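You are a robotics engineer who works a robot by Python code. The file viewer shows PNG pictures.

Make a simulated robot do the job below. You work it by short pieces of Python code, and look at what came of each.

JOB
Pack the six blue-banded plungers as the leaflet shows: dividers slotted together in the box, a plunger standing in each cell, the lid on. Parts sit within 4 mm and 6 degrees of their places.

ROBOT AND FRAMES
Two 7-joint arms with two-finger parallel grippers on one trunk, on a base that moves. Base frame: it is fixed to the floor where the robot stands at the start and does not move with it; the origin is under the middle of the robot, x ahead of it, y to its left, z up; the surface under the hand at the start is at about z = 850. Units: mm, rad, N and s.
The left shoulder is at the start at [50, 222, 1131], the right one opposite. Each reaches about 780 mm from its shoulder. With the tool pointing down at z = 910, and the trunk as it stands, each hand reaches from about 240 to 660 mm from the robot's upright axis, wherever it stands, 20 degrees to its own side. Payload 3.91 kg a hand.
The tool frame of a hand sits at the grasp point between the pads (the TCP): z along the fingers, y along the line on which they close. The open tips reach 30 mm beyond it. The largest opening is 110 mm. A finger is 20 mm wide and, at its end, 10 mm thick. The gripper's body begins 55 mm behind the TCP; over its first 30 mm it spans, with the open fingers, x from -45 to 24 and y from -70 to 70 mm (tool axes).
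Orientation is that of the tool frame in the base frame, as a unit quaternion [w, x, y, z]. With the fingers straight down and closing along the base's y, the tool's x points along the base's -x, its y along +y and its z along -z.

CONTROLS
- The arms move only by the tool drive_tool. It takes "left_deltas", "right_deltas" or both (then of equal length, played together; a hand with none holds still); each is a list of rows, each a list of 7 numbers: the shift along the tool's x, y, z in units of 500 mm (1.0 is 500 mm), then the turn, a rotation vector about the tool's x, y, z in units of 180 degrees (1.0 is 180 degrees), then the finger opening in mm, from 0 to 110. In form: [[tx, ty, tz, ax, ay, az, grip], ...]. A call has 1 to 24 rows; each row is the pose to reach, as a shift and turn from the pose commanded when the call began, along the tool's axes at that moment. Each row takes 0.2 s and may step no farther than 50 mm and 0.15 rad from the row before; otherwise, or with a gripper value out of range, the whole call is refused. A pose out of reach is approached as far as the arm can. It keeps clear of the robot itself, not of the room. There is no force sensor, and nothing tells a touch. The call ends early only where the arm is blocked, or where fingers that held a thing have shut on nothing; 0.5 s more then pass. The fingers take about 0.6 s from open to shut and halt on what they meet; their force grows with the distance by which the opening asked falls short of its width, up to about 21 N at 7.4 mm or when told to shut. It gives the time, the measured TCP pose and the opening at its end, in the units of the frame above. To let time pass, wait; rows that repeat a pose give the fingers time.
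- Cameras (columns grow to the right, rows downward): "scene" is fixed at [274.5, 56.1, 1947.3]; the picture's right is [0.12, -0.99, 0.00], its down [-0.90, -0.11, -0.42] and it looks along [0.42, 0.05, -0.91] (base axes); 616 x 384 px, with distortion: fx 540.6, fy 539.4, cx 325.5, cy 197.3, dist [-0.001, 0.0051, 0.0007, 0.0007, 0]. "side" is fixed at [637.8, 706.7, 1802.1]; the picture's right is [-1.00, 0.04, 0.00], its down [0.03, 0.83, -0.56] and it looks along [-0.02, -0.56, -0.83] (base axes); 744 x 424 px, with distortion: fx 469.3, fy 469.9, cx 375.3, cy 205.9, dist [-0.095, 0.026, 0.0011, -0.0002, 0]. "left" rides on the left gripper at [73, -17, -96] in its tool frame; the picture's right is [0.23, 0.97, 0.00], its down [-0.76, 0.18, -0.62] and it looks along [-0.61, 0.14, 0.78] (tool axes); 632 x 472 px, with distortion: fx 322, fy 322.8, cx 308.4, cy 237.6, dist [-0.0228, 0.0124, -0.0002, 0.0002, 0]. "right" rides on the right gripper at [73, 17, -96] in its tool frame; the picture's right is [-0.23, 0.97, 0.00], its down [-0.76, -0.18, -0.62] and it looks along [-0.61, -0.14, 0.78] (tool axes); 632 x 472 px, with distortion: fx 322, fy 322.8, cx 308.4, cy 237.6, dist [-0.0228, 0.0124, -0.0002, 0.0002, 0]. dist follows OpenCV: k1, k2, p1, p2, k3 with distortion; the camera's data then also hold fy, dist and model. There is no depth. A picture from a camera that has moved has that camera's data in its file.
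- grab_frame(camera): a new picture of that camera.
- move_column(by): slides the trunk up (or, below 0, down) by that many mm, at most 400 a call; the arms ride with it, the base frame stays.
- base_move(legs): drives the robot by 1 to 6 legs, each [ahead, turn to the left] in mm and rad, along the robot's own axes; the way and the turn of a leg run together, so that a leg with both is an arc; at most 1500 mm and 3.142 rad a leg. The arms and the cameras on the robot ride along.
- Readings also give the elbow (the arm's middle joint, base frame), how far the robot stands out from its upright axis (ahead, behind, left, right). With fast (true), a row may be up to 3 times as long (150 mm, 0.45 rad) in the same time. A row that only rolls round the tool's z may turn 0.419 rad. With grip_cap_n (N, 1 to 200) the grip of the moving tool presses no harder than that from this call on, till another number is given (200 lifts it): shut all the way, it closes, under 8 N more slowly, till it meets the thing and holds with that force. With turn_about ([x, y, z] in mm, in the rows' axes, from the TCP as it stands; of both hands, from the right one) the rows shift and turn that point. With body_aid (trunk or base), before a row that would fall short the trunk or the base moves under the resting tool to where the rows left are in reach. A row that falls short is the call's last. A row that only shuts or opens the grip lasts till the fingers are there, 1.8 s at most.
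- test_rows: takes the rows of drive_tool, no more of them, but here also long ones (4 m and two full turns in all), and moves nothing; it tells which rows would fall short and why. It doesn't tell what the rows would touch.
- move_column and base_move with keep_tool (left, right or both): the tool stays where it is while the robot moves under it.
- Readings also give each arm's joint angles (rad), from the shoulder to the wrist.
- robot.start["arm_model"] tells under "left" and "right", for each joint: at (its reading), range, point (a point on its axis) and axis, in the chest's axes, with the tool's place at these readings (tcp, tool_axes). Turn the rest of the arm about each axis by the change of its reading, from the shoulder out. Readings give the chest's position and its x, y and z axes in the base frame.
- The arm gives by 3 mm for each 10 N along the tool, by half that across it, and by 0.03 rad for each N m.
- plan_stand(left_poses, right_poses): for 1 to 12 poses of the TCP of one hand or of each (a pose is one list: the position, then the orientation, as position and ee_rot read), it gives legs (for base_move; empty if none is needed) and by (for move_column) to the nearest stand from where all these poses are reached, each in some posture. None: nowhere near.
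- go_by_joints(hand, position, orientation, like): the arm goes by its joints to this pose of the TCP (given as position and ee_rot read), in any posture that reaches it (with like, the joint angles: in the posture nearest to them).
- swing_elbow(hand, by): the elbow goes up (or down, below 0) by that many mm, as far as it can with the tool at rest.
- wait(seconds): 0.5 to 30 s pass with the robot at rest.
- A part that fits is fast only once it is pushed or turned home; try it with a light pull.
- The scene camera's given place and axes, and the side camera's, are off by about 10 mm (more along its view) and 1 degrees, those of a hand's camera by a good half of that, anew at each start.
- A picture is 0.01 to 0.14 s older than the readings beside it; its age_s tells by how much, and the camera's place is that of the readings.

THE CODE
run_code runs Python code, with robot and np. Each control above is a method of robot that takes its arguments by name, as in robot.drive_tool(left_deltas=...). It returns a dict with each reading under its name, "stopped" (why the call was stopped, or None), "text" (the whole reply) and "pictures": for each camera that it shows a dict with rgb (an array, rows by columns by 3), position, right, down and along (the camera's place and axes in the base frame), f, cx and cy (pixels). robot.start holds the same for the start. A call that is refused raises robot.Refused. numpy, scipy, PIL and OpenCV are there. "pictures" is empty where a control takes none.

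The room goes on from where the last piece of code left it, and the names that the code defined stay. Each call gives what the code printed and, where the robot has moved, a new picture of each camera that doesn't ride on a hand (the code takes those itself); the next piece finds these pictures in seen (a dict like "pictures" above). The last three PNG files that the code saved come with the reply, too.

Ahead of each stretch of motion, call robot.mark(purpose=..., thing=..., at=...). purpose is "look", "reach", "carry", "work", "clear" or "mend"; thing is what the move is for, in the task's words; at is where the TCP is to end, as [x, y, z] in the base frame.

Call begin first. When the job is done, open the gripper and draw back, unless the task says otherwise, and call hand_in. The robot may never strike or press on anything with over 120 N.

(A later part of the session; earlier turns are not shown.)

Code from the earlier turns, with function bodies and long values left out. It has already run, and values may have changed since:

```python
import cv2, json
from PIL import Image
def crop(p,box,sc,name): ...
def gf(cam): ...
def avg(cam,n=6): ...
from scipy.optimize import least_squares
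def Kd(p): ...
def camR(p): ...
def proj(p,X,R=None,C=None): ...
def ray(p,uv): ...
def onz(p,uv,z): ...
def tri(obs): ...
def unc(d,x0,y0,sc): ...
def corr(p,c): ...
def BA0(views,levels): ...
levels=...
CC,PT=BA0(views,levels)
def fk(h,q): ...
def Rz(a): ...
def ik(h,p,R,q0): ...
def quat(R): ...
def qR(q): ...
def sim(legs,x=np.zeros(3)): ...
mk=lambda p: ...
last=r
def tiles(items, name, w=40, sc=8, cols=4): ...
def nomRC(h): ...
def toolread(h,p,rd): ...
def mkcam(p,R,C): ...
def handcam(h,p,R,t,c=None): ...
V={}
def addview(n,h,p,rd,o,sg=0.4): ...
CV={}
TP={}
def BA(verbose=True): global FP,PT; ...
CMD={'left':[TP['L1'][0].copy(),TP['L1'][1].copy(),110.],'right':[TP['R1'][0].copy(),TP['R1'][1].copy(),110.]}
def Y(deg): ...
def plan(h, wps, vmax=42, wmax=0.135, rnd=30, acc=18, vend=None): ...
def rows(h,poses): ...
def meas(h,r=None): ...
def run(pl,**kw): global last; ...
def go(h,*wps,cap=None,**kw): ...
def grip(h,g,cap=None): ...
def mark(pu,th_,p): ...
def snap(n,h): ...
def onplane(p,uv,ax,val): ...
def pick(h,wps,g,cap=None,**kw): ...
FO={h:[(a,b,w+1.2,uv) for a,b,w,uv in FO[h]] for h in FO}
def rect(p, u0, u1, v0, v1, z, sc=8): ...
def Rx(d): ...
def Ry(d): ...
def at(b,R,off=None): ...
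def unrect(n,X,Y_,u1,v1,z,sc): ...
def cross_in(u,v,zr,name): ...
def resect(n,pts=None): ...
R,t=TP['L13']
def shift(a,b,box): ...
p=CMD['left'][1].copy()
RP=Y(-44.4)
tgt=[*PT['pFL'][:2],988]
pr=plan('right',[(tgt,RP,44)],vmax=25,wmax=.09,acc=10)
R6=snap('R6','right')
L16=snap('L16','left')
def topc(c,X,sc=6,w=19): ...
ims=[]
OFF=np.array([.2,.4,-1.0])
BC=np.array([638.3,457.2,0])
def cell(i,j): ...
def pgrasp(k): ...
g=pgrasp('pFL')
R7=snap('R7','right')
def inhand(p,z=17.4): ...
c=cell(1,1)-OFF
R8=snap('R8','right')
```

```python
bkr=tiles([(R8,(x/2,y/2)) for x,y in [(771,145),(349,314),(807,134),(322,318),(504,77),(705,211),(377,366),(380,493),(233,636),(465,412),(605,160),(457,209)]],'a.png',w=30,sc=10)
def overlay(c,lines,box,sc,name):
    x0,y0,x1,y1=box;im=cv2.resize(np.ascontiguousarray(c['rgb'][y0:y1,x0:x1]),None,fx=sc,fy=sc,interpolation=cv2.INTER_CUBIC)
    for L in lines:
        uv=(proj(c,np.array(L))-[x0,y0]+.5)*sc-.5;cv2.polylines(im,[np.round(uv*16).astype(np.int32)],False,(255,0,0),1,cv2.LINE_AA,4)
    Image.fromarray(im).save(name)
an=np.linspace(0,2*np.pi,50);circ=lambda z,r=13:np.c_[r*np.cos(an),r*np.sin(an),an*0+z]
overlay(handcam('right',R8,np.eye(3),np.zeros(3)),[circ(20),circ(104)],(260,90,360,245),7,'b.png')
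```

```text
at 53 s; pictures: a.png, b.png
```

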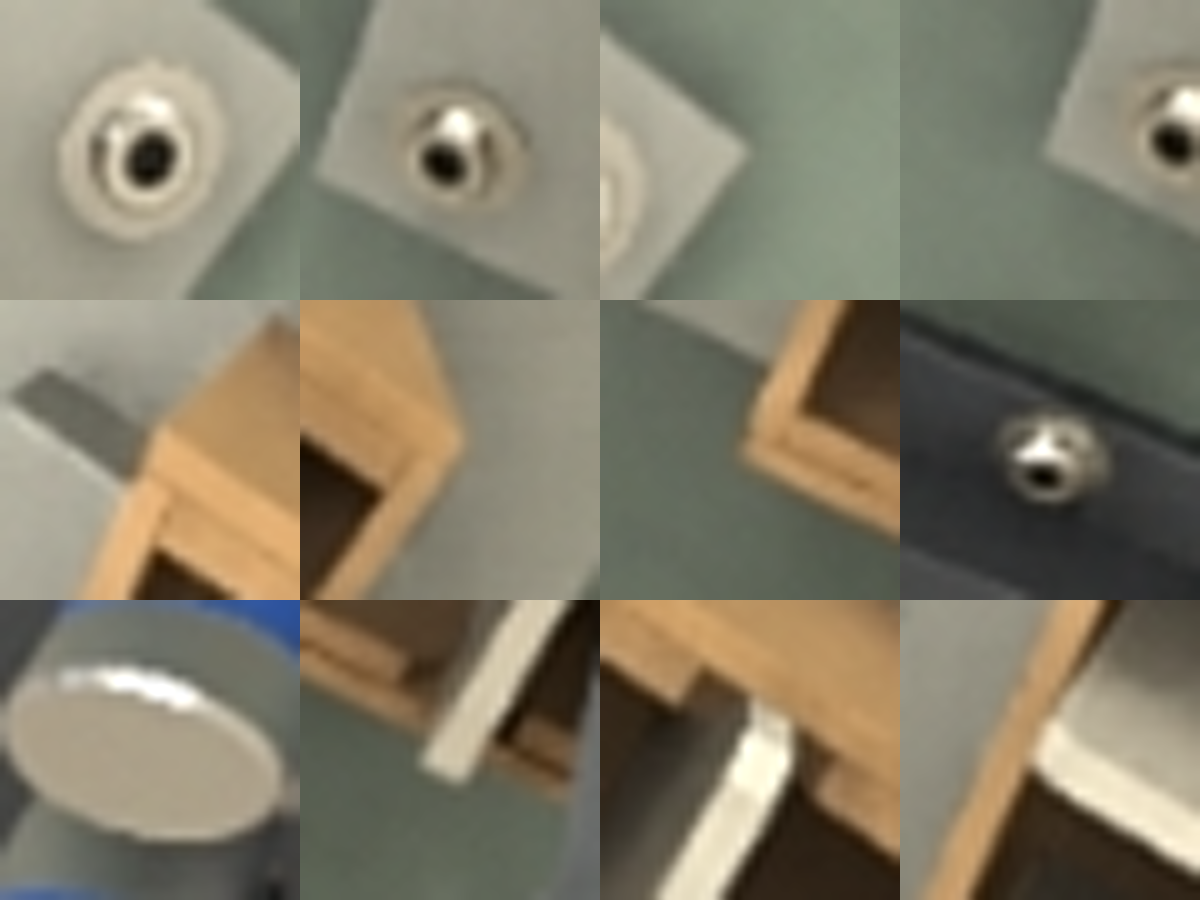

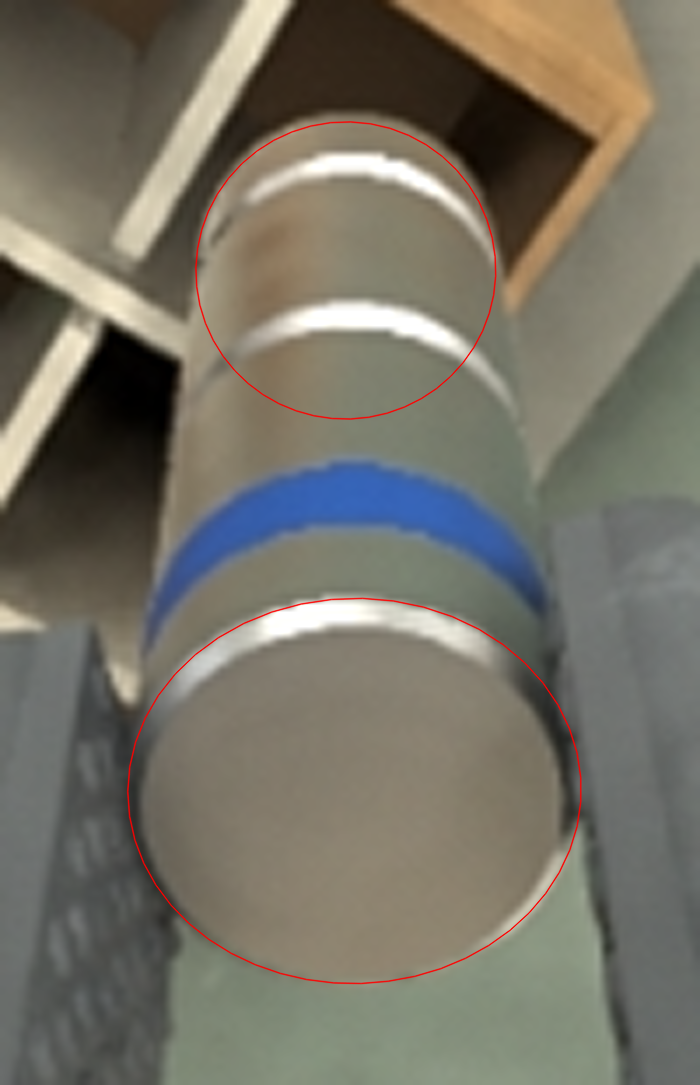

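```python
V['R8']['o']=dict(sFL=bkr(149,158),sNR=bkr(443,162),cFL=bkr(749,151),cNR=bkr(1044,156),tL=bkr(1044,476),pNL=bkr(146,755),BNL=bkr(163,424),BFL=bkr(467,439),BNR=bkr(739,457))
V['L13']['o'].update(unc(dict(BNL=(1198,219),BFR=(280,563),BFL=(1012,717)),110,0,4))
V['L16']['o'].update(unc(dict(BNL=(567,422),BNR=(207,540),BFL=(736,630)),0,110,4))
levels[2]+=['BNL','BFL','BNR','BFR']
for n in list(V):
    if not V[n]['o']: V.pop(n)
BA(False)
for k in PT:
    if k[0] in 'B':print(k,PT[k])
BC=np.mean([PT[k] for k in ['BNL','BFL','BNR','BFR']],0)*[1,1,0];print(BC)
R,t=TP['R8'];print('off',t-CMD['right'][1],'bottom',t+R@[.7,0,105],'cell',cell(1,1))
```

```text
rms 0.543441346379679 finger [ 9.68  0.26 29.92]
scene [ 2.07 -9.14  8.73] [-0.3  -1.22 -0.21]
side [-2.96 -1.81 11.45] [ 0.36 -0.49  0.32]
left [ 0.34 -0.41  6.19] [-0.56 -0.5  -0.42]
right [-1.48 -0.35  7.96] [-0.05  0.38  0.01]
S0 {}
D0 {}
L0 [ 216.3   264.95 1219.36] [-0.07  0.67  0.2 ] [ 0.48 -0.25  0.85] {}
R0 [ 462.74   50.56 1091.98] [ 0.27 -0.34  0.4 ] [ 0.26 -0.44 -0.09] {}
L1 [ 511.27  549.08 1219.34] [-0.09 -0.01  0.8 ] [-0.36 -0.43 -0.65] {'tL': array([-1.4, -0.5])}
R1 [ 655.47  254.2  1091.07] [-0.09  0.1   0.43] [-0.33 -0.04 -0.43] {}
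L2 [668.57 729.19 985.44] [ 0.26 -1.06 -0.43] [-0.08 -0.05 -0.11] {}
L3 [667.19 728.84 929.23] [0.02 0.12 0.31] [-0.2  -0.03  0.53] {}
L4 [ 638.47  457.64 1007.4 ] [-0.65 -0.3  -0.01] [-0.02  0.14  0.27] {}
L7 [637.76 458.19 932.08] [ 0.11 -1.31 -0.36] [-0.12 -0.03 -0.05] {}
L8 [616.58 742.99 929.48] [-0.13 -0.63  0.08] [-0.05  0.02 -0.26] {}
L9 [ 653.45  440.97 1010.36] [ 0.41  0.2  -0.9 ] [ 0.09  0.1  -0.19] {}
L12 [716.6  744.35 930.36] [0.28 0.43 0.02] [ 0.09 -0.09 -0.01] {}
L13 [ 653.73  475.3  1010.44] [ 0.01  0.77 -0.01] [ 0.05  0.29 -0.28] {}
R6 [665.55 237.87 986.75] [0.13 0.64 0.14] [ 0.41 -0.1  -0.33] {}
L16 [ 555.04  699.62 1075.07] [-0.57 -0.39 -0.08] [-0.04  0.17  0.26] {}
R8 [ 653.72  491.73 1045.23] [-0.09  0.78 -0.67] [0.31 0.04 0.39] {}
BFL [673.94 513.83 918.3 ]
BNL [601.75 513.19 918.14]
BNR [602.8  400.13 918.3 ]
Traceback (most recent call last):
  File "code38", line 11, in <module>
    BC=np.mean([PT[k] for k in ['BNL','BFL','BNR','BFR']],0)*[1,1,0];print(BC)
                ~~^^^
KeyError: 'BFR'
at 53 s; pictures: none, as the robot has not moved
```

```python
BC=(PT['BFL']+PT['BNR'])/2*[1,1,0]
OFB=np.array([-1.8,0,-.7])
c=cell(1,1)-OFB
mark('carry','first plunger',[c[0],c[1],964])
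go('right',([c[0],c[1],1038],None,0,8),([c[0],c[1],964],None,0,18),rnd=3,acc=6)
R9=snap('R9','right');crop(R9,(100,0,500,330),3,'a.png');print(inhand(R9)[:2])
crop(gf('left'),(0,110,300,330),4,'b.png')
```

```text
right n 7 t 54.8 cmd [657.46 492.06 964.  ] err [-0.45 -1.14  1.2 ] rot [-0.4 -2.   0.4] w 25.6 chz 1130.5 q [1.667, -0.122, -1.621, 1.15, -1.461, 1.553, -1.101]
R9 [657.15 490.62 964.65] [ 0.28 -0.61 -1.09] [-1.52  0.47 -0.9 ]
(array([ 1.52,  0.39, 17.4 ]), np.float64(12.66111604235891))
at 55 s; pictures: scene, side, a.png, b.png
```

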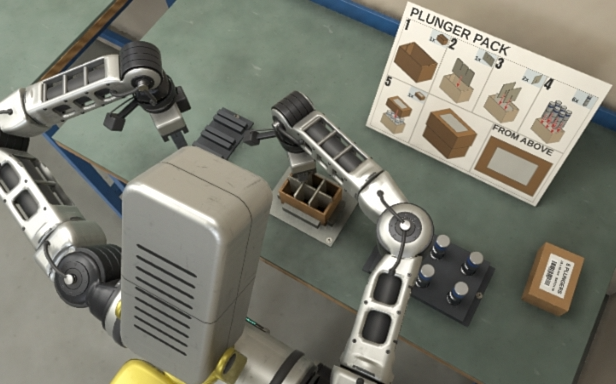

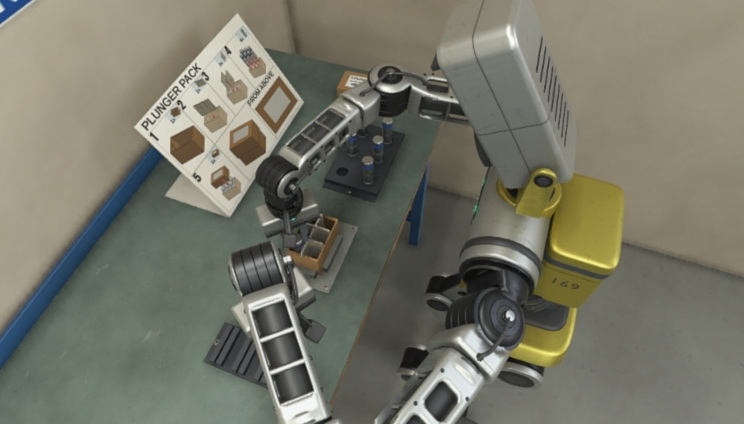

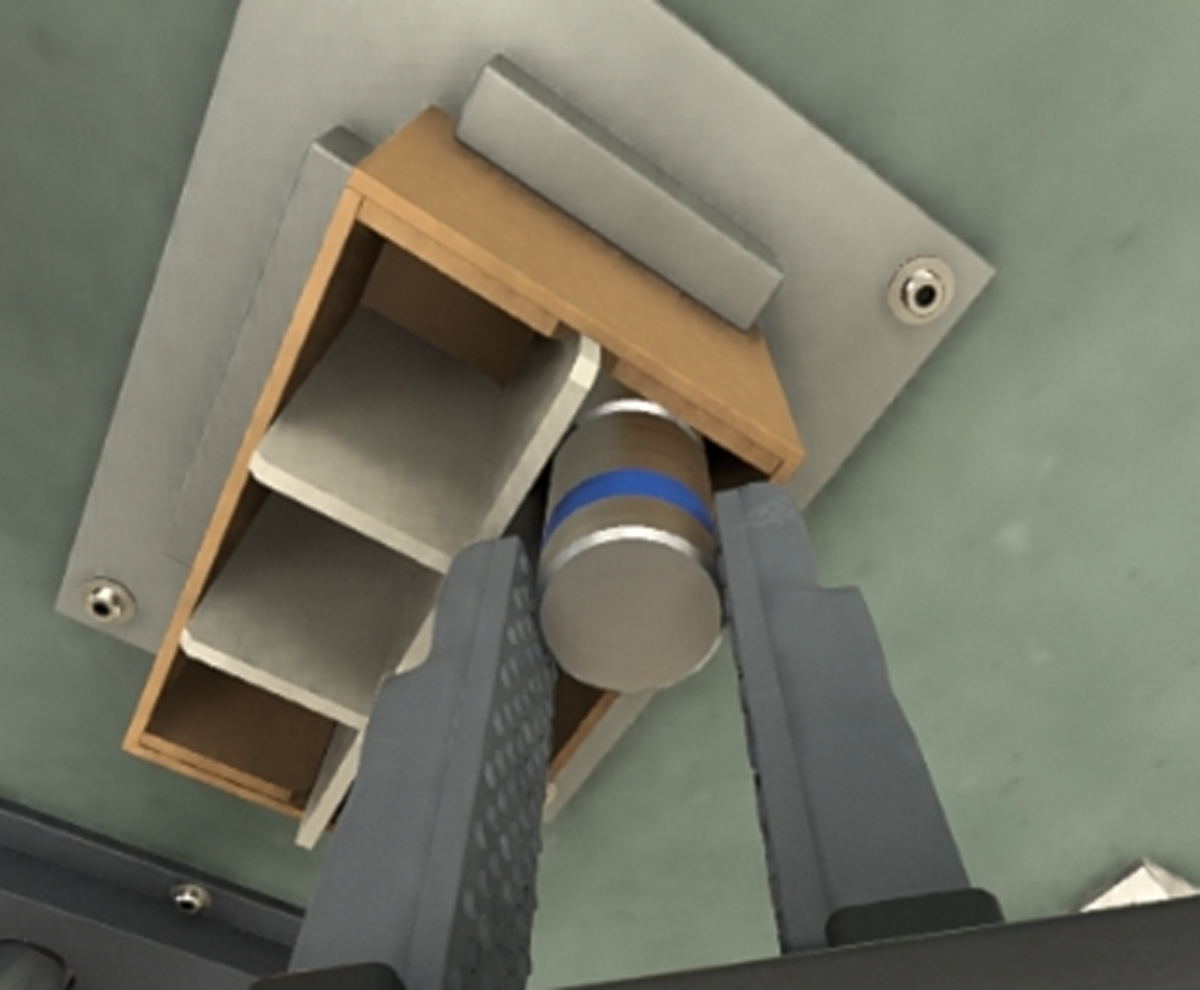

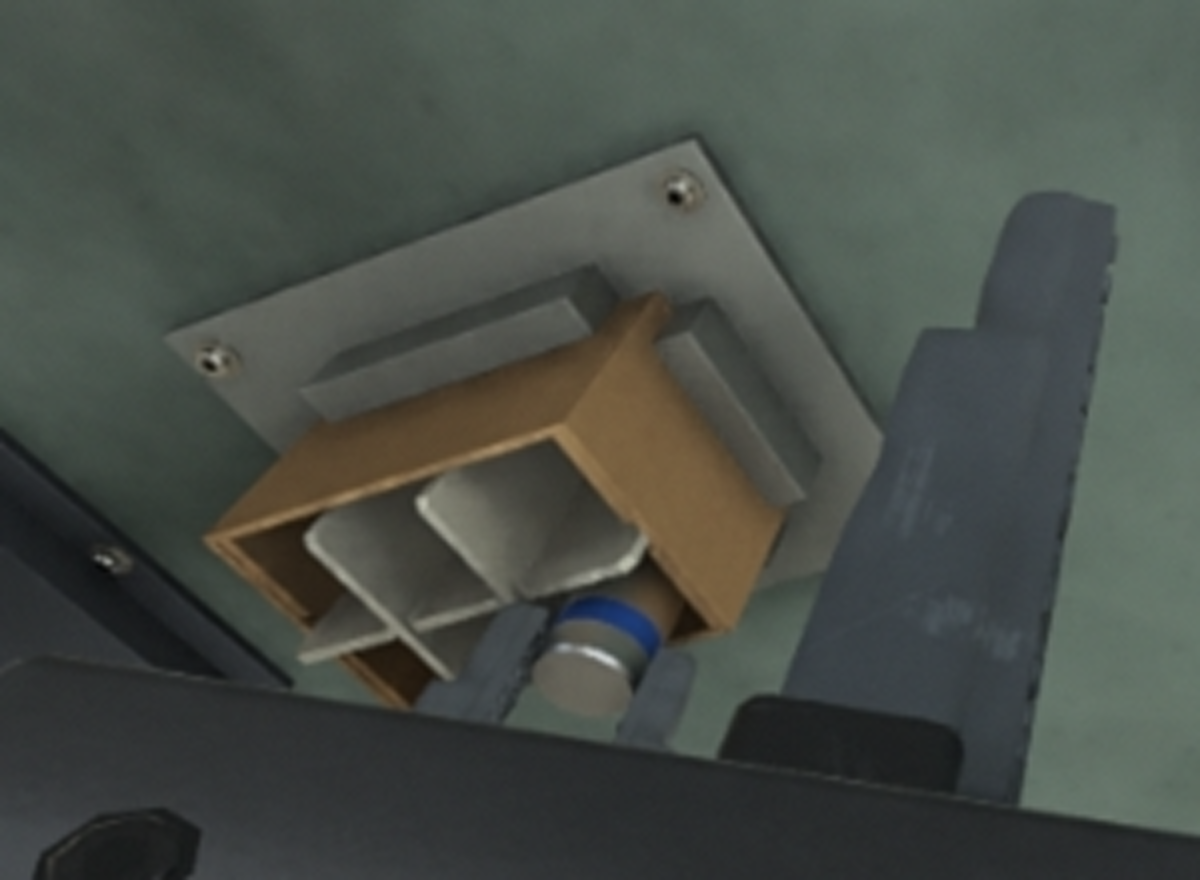

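```python
V['R9']['o']=unc(dict(sFL=(925,296),sNR=(101,607),cFL=(996,271),cNR=(54,608),tL=(187,904),BNL=(350,178),BFL=(806,455),BNR=(121,748)),100,0,3)
resect('R9');R,t=TP['R9'];print('off',t-CMD['right'][1],'top',t+R@[0,0,19],'bottom',t+R@[.7,0,105],'cell',cell(1,1))
```

```text
R9 [657.18 491.67 965.93] [ 0.04  1.5   1.82 -2.05 -0.15 -0.14] res [-0.21 -0.11 -0.31  0.36 -0.32  0.48  0.16  1.01  0.14  0.08  0.8  -2.26 -0.91  1.07  0.59  0.6 ]
off [-0.28 -0.39  1.93] top [657.22 491.61 946.93] bottom [656.91 491.82 860.93] cell [655.66 492.06   0.  ]
at 55 s; pictures: none, as the robot has not moved
```

```python
OFB=np.array([-.6,-.3,0]);OFF=np.array([.3,0,0.])
def nextpl(k,ij,name,prev):
    p=CMD['right'][1].copy()
    mark('clear',prev,p);grip('right',32.)
    g=np.array([*PT[k][:2],959.3])-OFF
    mark('reach',name,g)
    pick('right',[([p[0],p[1],984],None,32,20),([p[0],p[1],1012],None,34),([g[0],g[1],1012],None,42),([g[0],g[1],982],None,42),(g,None,40,12)],0,rnd=30,acc=14)
    a=snap('tmp','right');x,r_,_=inhand(a,19.5);print('in hand',x,r_)
    assert 23<last['right_width']<28 and np.linalg.norm(x[:2])<2.5
    c=cell(*ij)-OFB-RP@[x[0],0,0]
    mark('carry',name,[c[0],c[1],963])
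    go('right',([g[0],g[1],1072],None,0),([c[0],c[1],1072],None,0),([c[0],c[1],1046],None,0,20),([c[0],c[1],1032],None,0,7),([c[0],c[1],963],None,0,20),rnd=40,acc=12,vmax=40)
    b=snap('tmp','right');print('in hand',inhand(b,19.5)[:2]);crop(b,(100,0,550,330),2.8,'a.png');crop(gf('left'),(0,110,300,330),4,'b.png');V.pop('tmp');return b
R10=nextpl('pNL',(-1,1),'second plunger','first plunger')
```

```text
right n 1 t 55.4 cmd [657.46 492.06 964.  ] err [-0.31 -1.19  1.2 ] rot [ 0.4  2.  -1.2] w 31.5 chz 1130.5 q [1.665, -0.122, -1.621, 1.147, -1.461, 1.553, -1.103]
right n 14 t 59.3 cmd [595.09 236.82 959.3 ] err [-1.37  0.59  0.4 ] rot [ 1.6 -2.3 -1.2] w 25.6 chz 1132.3 q [1.658, 0.784, -1.613, 2.035, -1.508, 1.56, -1.119]
tmp [594.02 236.77 959.6 ] [ 0.59 -1.27 -0.21] [-1.54  1.21  2.09]
in hand [-1.95 -0.11 19.5 ] 12.991761177677187
right n 20 t 63.6 cmd [619.57 493.36 963.  ] err [ 0.65 -0.42  0.8 ] rot [ 1.6 -2.3 -1.2] w 25.6 chz 1130.7 q [1.712, -0.093, -1.667, 1.321, -1.408, 1.499, -0.967]
tmp [620.68 492.76 963.38] [ 0.93 -0.36 -0.85] [-3.54  0.25  1.82]
in hand (array([-2.85, -0.33, 19.5 ]), np.float64(12.35168785044085))
at 64 s; pictures: scene, side, a.png, b.png
```

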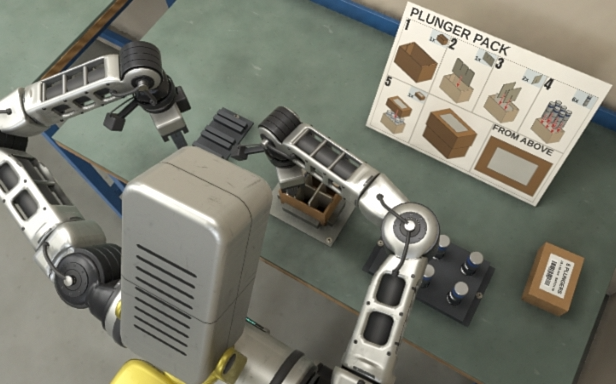

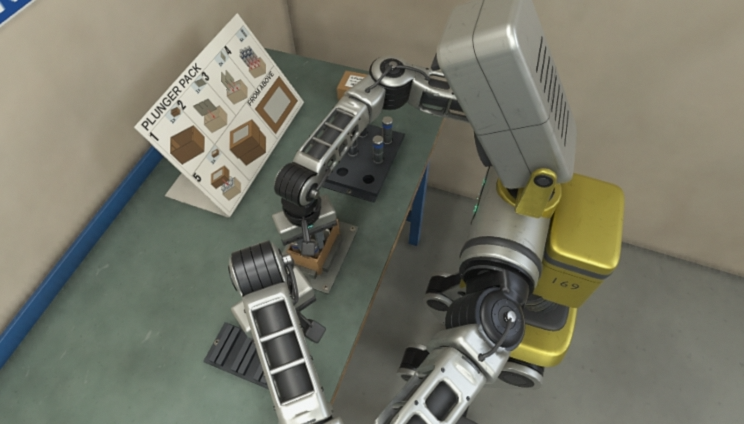

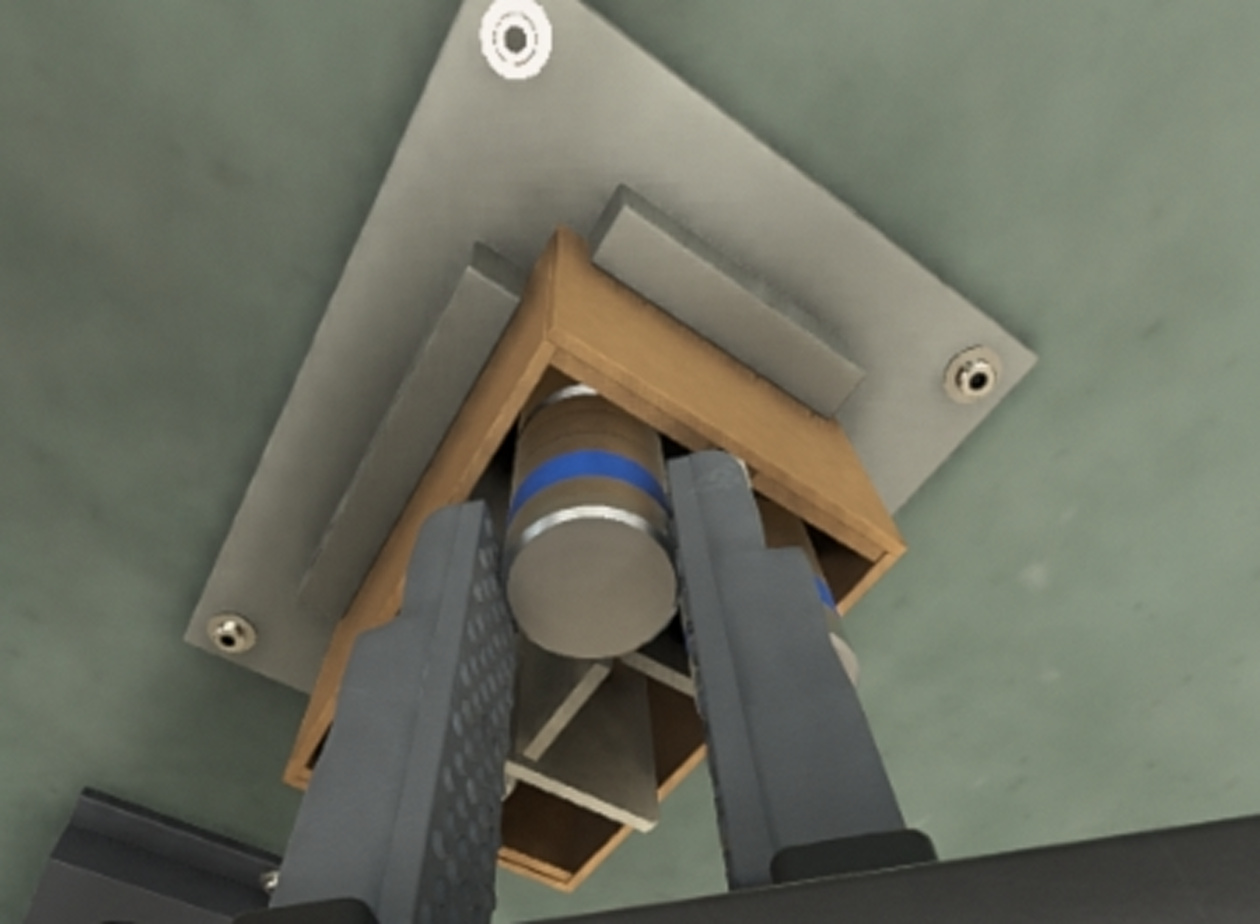

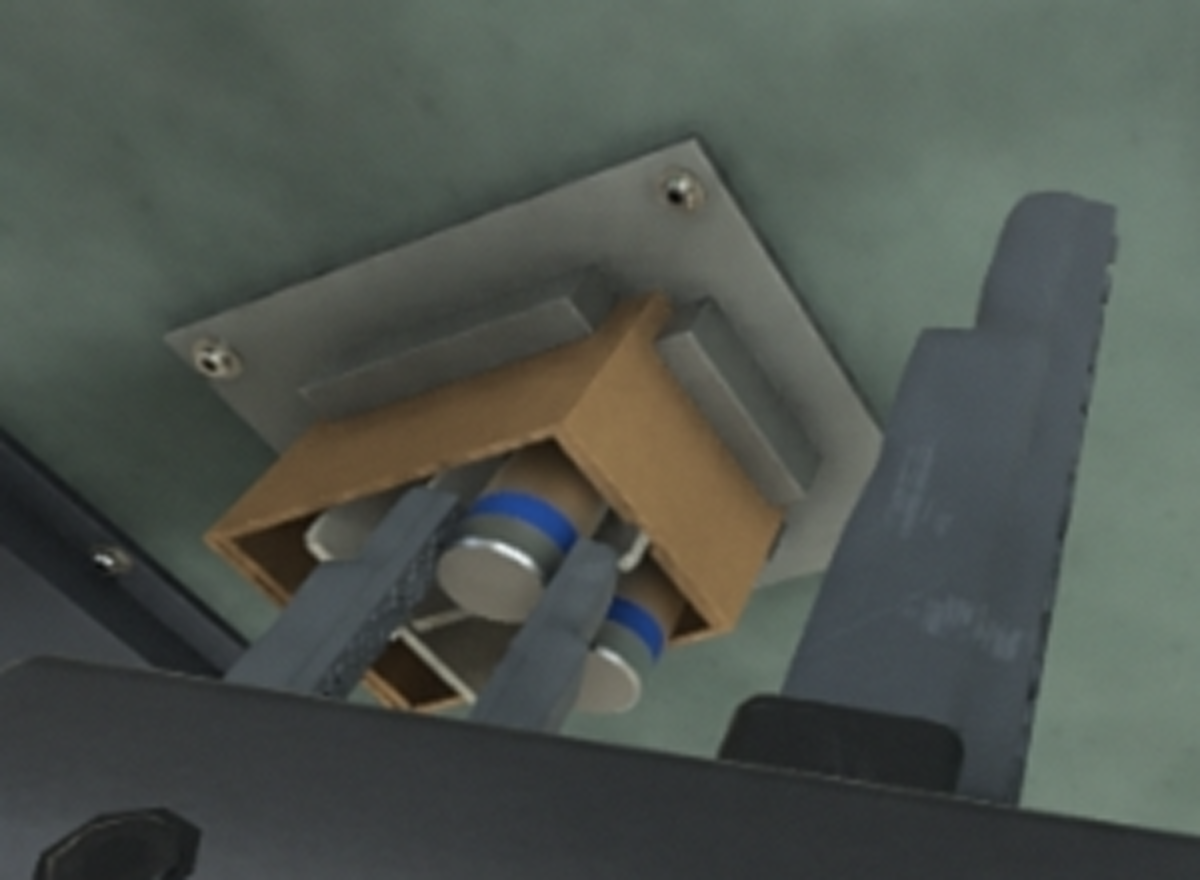

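```python
addview('R10','right',gf('right'),last,unc(dict(sNL=(515,38),sFL=(977,380),sNR=(227,639),cFL=(1039,358),cNR=(184,640)),100,0,2.8),.5)
resect('R10');R,t=TP['R10'];print('off',t-CMD['right'][1],'top',t+R@[-2,0,19],'cell',cell(-1,1))
OFB=np.array([.1,-.2,0]);OFF=np.array([0,0.2,0.])
def nextpl(k,ij,name,prev,yaw,bias):
    p=CMD['right'][1].copy();Rp=Y(yaw)
    mark('clear',prev,p);grip('right',31.)
    g=np.array([*PT[k][:2],959.3])-OFF
    mark('reach',name,g)
    pick('right',[([p[0],p[1],984],None,31,20),([p[0],p[1],1012],None,31),([g[0],g[1],1012],Rp,42),([g[0],g[1],982],None,42),(g,None,40,12)],0,rnd=30,acc=14)
    a=snap('tmp','right');x,r_,_=inhand(a,19.);print('in hand',x,r_);crop(gf('left'),(0,110,300,330),4,'c.png')
    assert 23<last['right_width']<28 and np.linalg.norm(x[:2])<3
    c=cell(*ij)-OFB-Rp@[x[0],0,0]+[*bias,0]
    mark('carry',name,[c[0],c[1],963])
    go('right',([g[0],g[1],1072],None,0),([c[0],c[1],1072],None,0),([c[0],c[1],1046],None,0,20),([c[0],c[1],1032],None,0,7),([c[0],c[1],963],None,0,20),rnd=40,acc=12,vmax=40)
    b=snap('tmp','right');print('in hand',inhand(b,19.)[:2]);crop(b,(100,0,550,330),2.8,'a.png');crop(gf('left'),(0,110,300,330),4,'b.png');V.pop('tmp');return b
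R11=nextpl('pFM',(1,0),'third plunger','second plunger',-58,(.7,-.3))
```

```text
R10 [620.68 492.76 963.38] [ 0.93 -0.36 -0.85] [-3.54  0.25  1.82]
R10 [620.51 493.64 964.47] [-0.25  1.25  1.57 -0.01  0.05 -0.64] res [ 0.25 -0.09  0.28 -0.15 -0.21 -0.02 -0.1   0.22 -0.31  0.09]
off [0.94 0.28 1.47] top [621.99 492.23 945.48] cell [620.36 491.69   0.  ]
right n 1 t 64.2 cmd [619.57 493.36 963.  ] err [ 0.89 -0.21  0.9 ] rot [ 2.  -0.4 -1.2] w 31.8 chz 1130.7 q [1.712, -0.093, -1.667, 1.319, -1.408, 1.501, -0.969]
right n 16 t 68.1 cmd [665.8  167.02 959.3 ] err [0.14 0.07 2.1 ] rot [ 1.9 -0.6  4.8] w 25.4 chz 1131.1 q [1.716, 0.85, -1.7, 1.751, -1.48, 1.532, -1.243]
tmp [665.37 166.28 960.1 ] [-1.14 -1.62 -2.6 ] [-0.09  1.86 -1.25]
in hand [-0.77 -0.09 19.  ] 12.923055698472957
right n 20 t 72.6 cmd [656.21 457.72 963.  ] err [-0.37 -1.49  1.5 ] rot [0.  0.  3.2] w 25.4 chz 1131.1 q [1.716, -0.002, -1.691, 1.292, -1.396, 1.494, -0.855]
tmp [656.72 455.48 963.68] [ 1.75 -1.5  -1.64] [-0.69  0.87  2.21]
in hand (array([-0.89,  0.07, 19.  ]), np.float64(12.923031021656373))
at 73 s; pictures: scene, side, c.png, a.png, b.png
```

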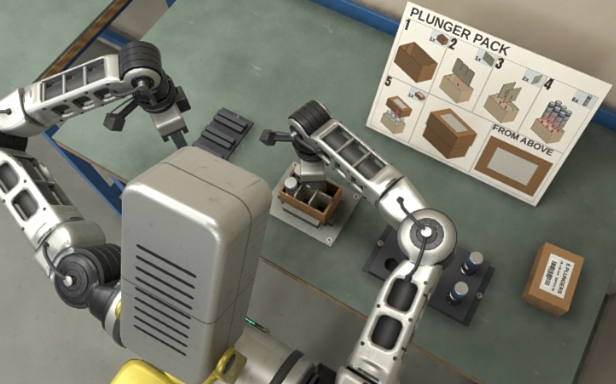

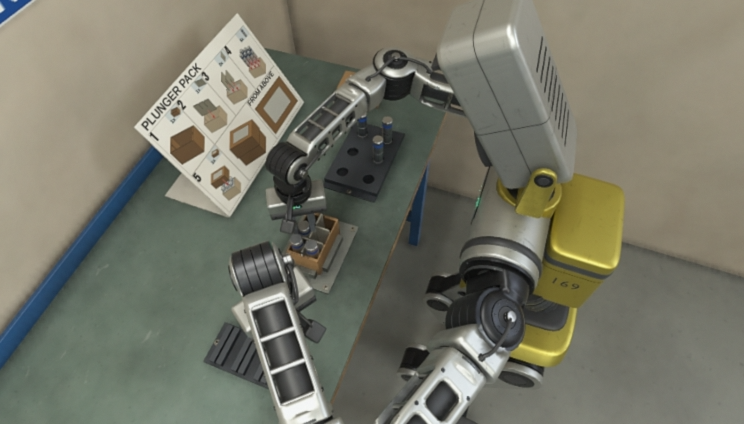

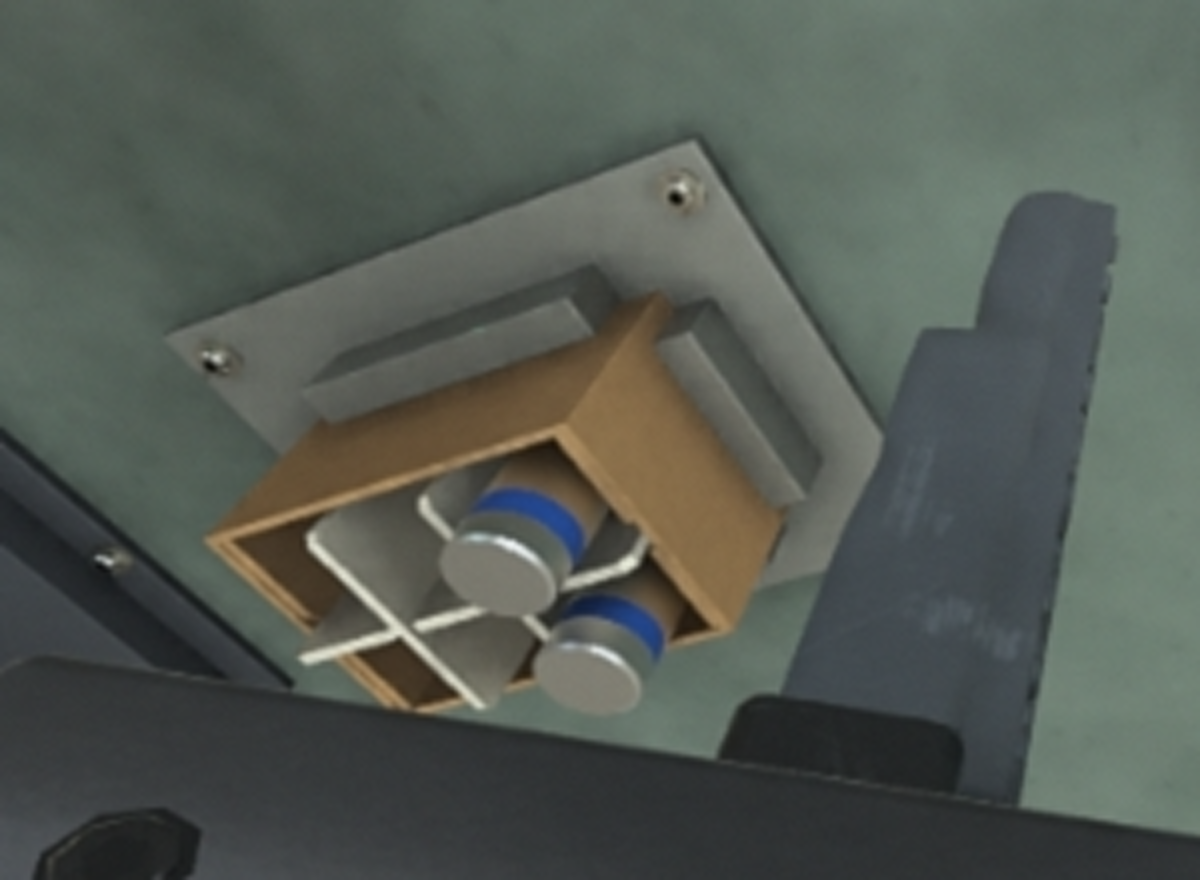

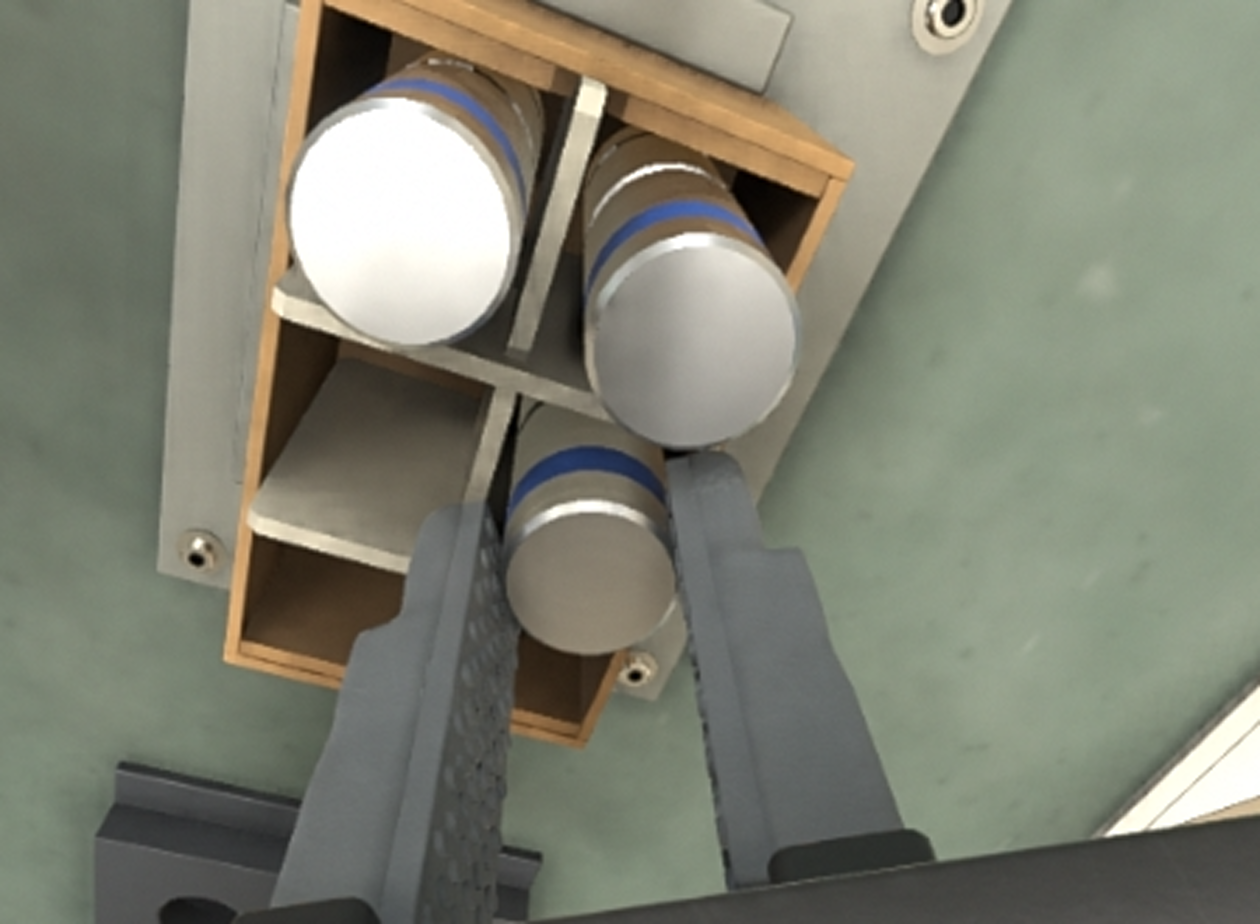

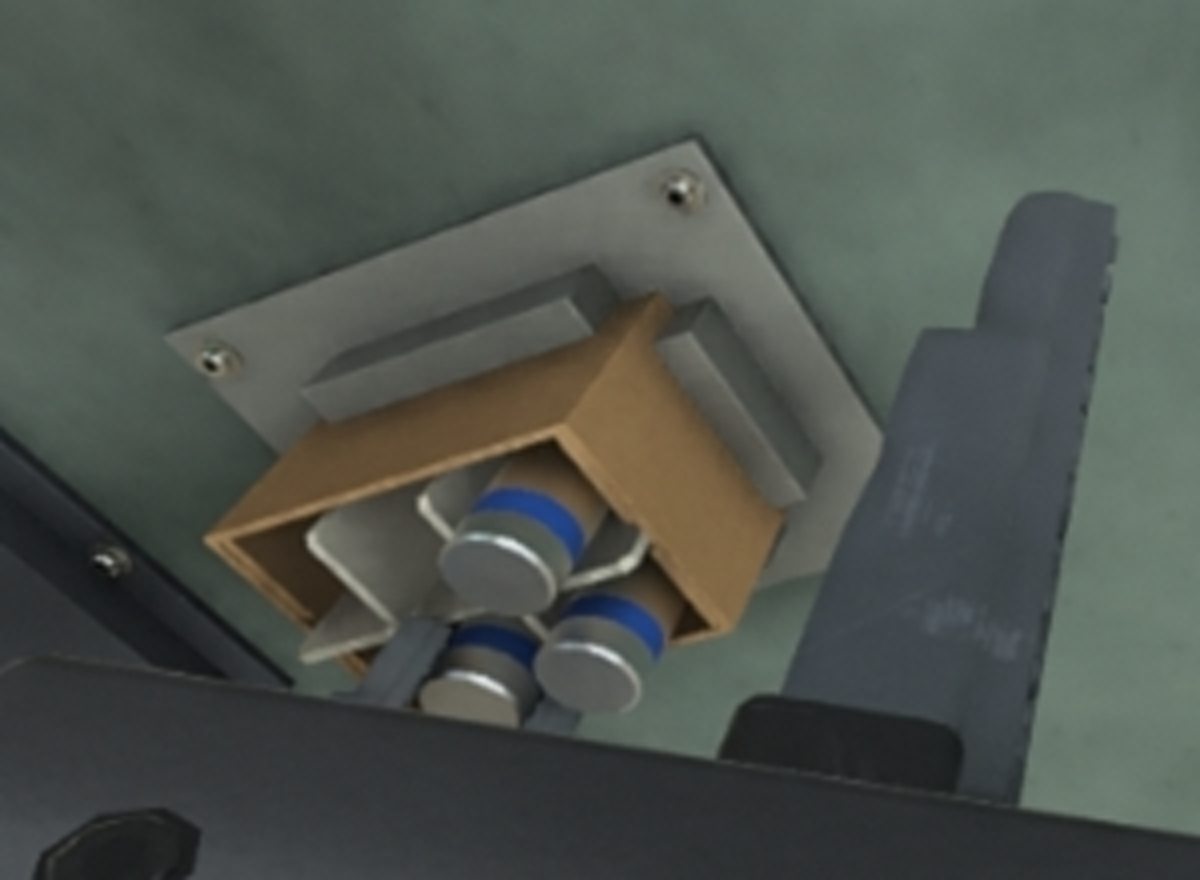

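```python
addview('R11','right',gf('right'),last,unc(dict(sFL=(952,13),sNR=(196,558),sFR=(635,675),cNR=(158,571),cFR=(656,702)),100,0,2.8),.5)
resect('R11');R,t=TP['R11'];print('off',t-CMD['right'][1])
for ij in [(1,1),(-1,1),(1,0)]:
    X,r_,_=topc(CV['R11'],cell(*ij)+[0,0,945.2]);print(ij,X,X-cell(*ij),r_)
for k,uv in unc(dict(FL=(857,162),NR=(223,660),FR=(584,748)),100,0,2.8).items():print(k,onz(CV['R11'],uv,918.3))
```

```text
R11 [656.72 455.48 963.68] [ 1.75 -1.5  -1.64] [-0.69  0.87  2.21]
R11 [656.23 457.04 963.83] [-0.71  2.24  0.22  0.57  0.28 -0.43] res [ 0.41 -0.07 -0.06  0.05 -0.02 -0.18 -0.    0.17 -0.56 -0.26]
off [ 0.01 -0.68  0.83]
(1, 1) [656.86 491.87 945.2 ] [  1.2   -0.19 945.2 ] 12.893052854229111
(-1, 1) [621.4  493.54 945.2 ] [  1.04   1.84 945.2 ] 12.594808761972283
(1, 0) [656.7  456.54 945.2 ] [  0.67  -0.63 945.2 ] 12.89762840404885
FL [674.07 514.36 918.3 ]
NR [602.34 400.35 918.3 ]
FR [675.07 401.07 918.3 ]
at 73 s; pictures: none, as the robot has not moved
```

```python
OFB=np.array([.3,-.2,0])
R12=nextpl('pNM',(-1,0),'fourth plunger','third plunger',-46,(-.8,-.3))
```

```text
right n 1 t 73.1 cmd [656.21 457.72 963.  ] err [ 1.58 -0.45 -0.1 ] rot [0.  0.  3.2] w 31.0 chz 1131.0 q [1.714, -0.002, -1.693, 1.292, -1.396, 1.492, -0.855]
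right n 15 t 76.8 cmd [596.04 166.63 959.3 ] err [ 0.47 -1.23 -0.2 ] rot [ 0.   0.  -0.5] w 25.5 chz 1130.5 q [1.759, 0.997, -1.73, 2.058, -1.48, 1.524, -1.288]
tmp [595.57 165.25 959.08] [-1.89 -0.28 -0.05] [-0.83  0.69 -0.22]
in hand [-1.16 -0.23 19.  ] 13.036863832169507
right n 20 t 81.3 cmd [618.82 457.53 963.  ] err [ 0.56 -0.57  0.4 ] rot [ 0.   0.  -0.5] w 25.5 chz 1130.7 q [1.766, 0.028, -1.728, 1.464, -1.36, 1.443, -0.93]
tmp [619.24 456.91 962.81] [-0.27 -0.1  -1.17] [ 0.73  1.69 -2.04]
in hand (array([-2.04, -0.39, 19.  ]), np.float64(12.415767762503842))
at 81 s; pictures: scene, side, c.png, a.png, b.png
```

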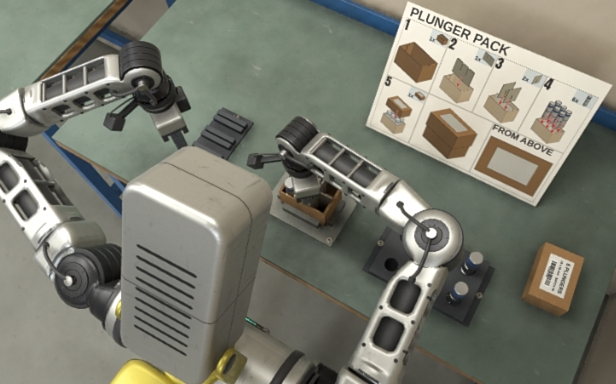

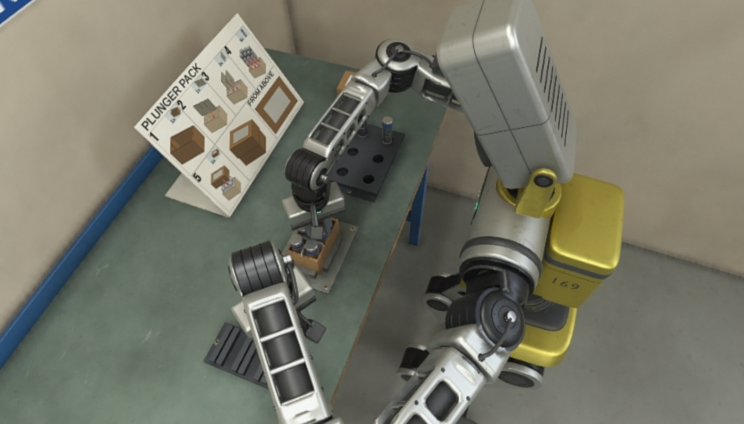

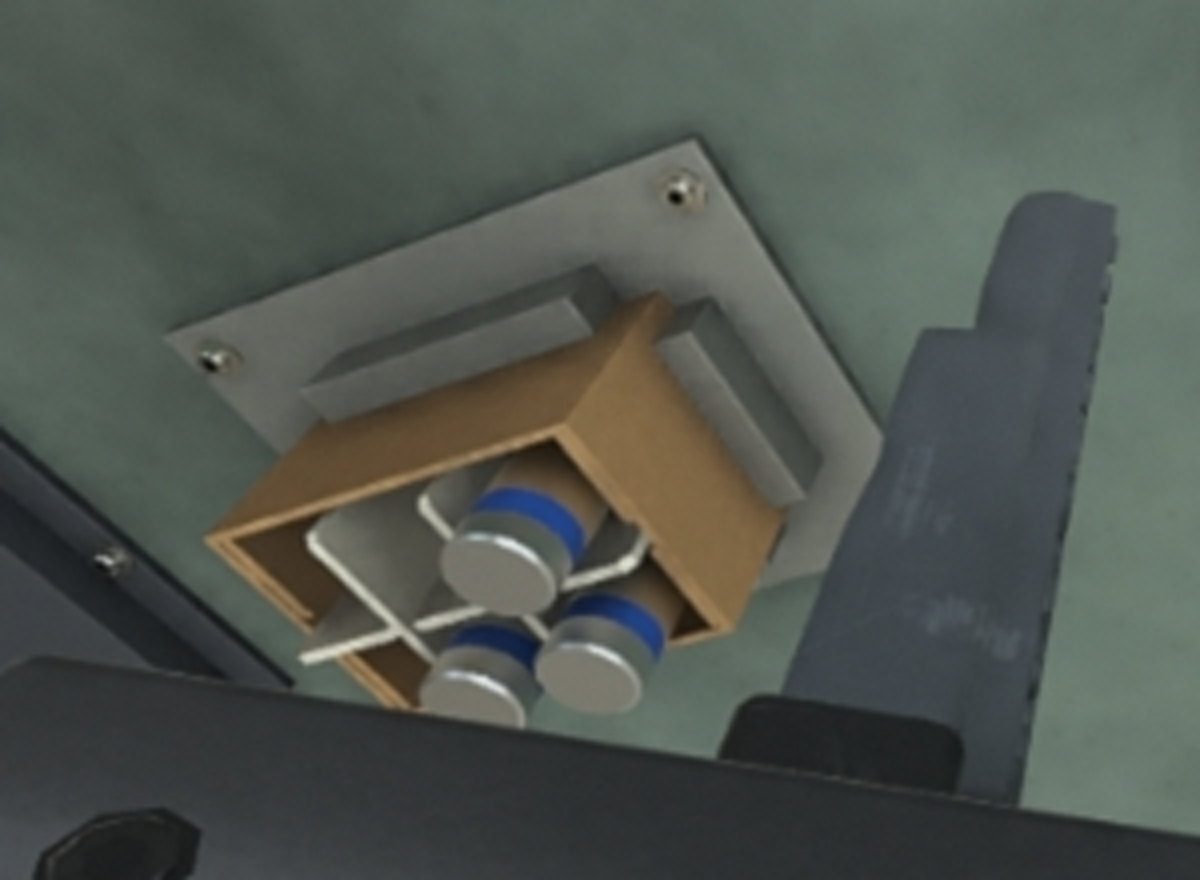

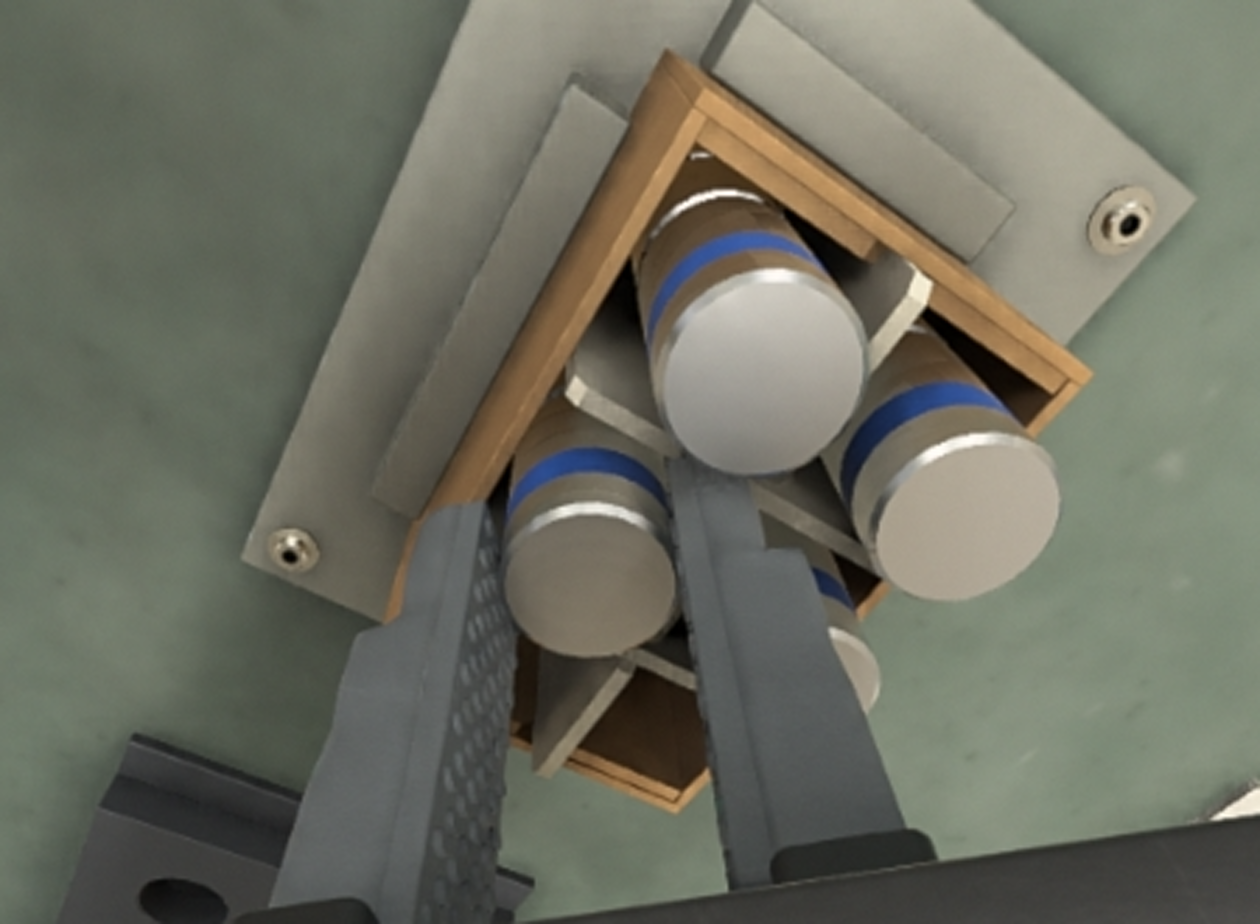

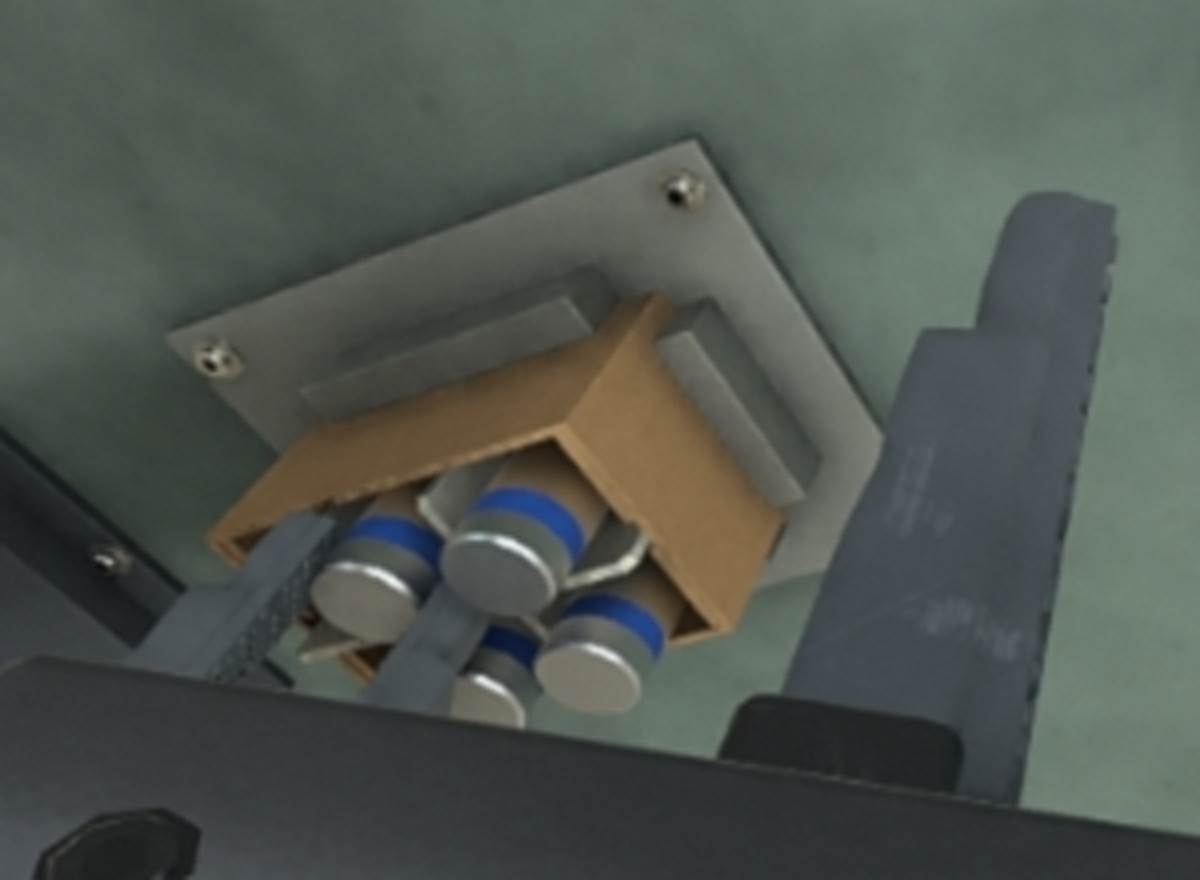

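```python
OFF=np.array([-.4,.2,0])
R13=nextpl('pFR',(1,-1),'fifth plunger','fourth plunger',-58,(.7,-.2))
```

```text
right n 1 t 81.8 cmd [618.82 457.53 963.  ] err [ 0.96 -0.5   0.5 ] rot [ 0.   0.  -2.1] w 31.4 chz 1130.7 q [1.765, 0.026, -1.728, 1.463, -1.36, 1.443, -0.932]
right n 16 t 85.7 cmd [666.78  97.15 959.3 ] err [-1.5 -0.6 -0.1] rot [-1.8 -5.7  0.4] w 25.2 chz 1130.6 q [1.787, 1.005, -1.796, 1.726, -1.468, 1.508, -1.426]
tmp [665.62  96.65 959.11] [ 0.66  0.19 -0.19] [0.75 0.46 2.08]
in hand [-0.21 -0.4  19.  ] 12.943494442619023
right n 21 t 90.2 cmd [656.68 422.44 963.  ] err [-0.16 -0.9   0.9 ] rot [-0.6 -1.9  0.4] w 25.2 chz 1131.4 q [1.768, 0.105, -1.759, 1.407, -1.351, 1.44, -0.862]
tmp [656.72 420.93 963.23] [ 0.41 -1.22 -1.35] [-0.86 -0.11  1.45]
in hand (array([-0.31,  0.03, 19.  ]), np.float64(12.868356052666167))
at 90 s; pictures: scene, side, c.png, a.png, b.png
```

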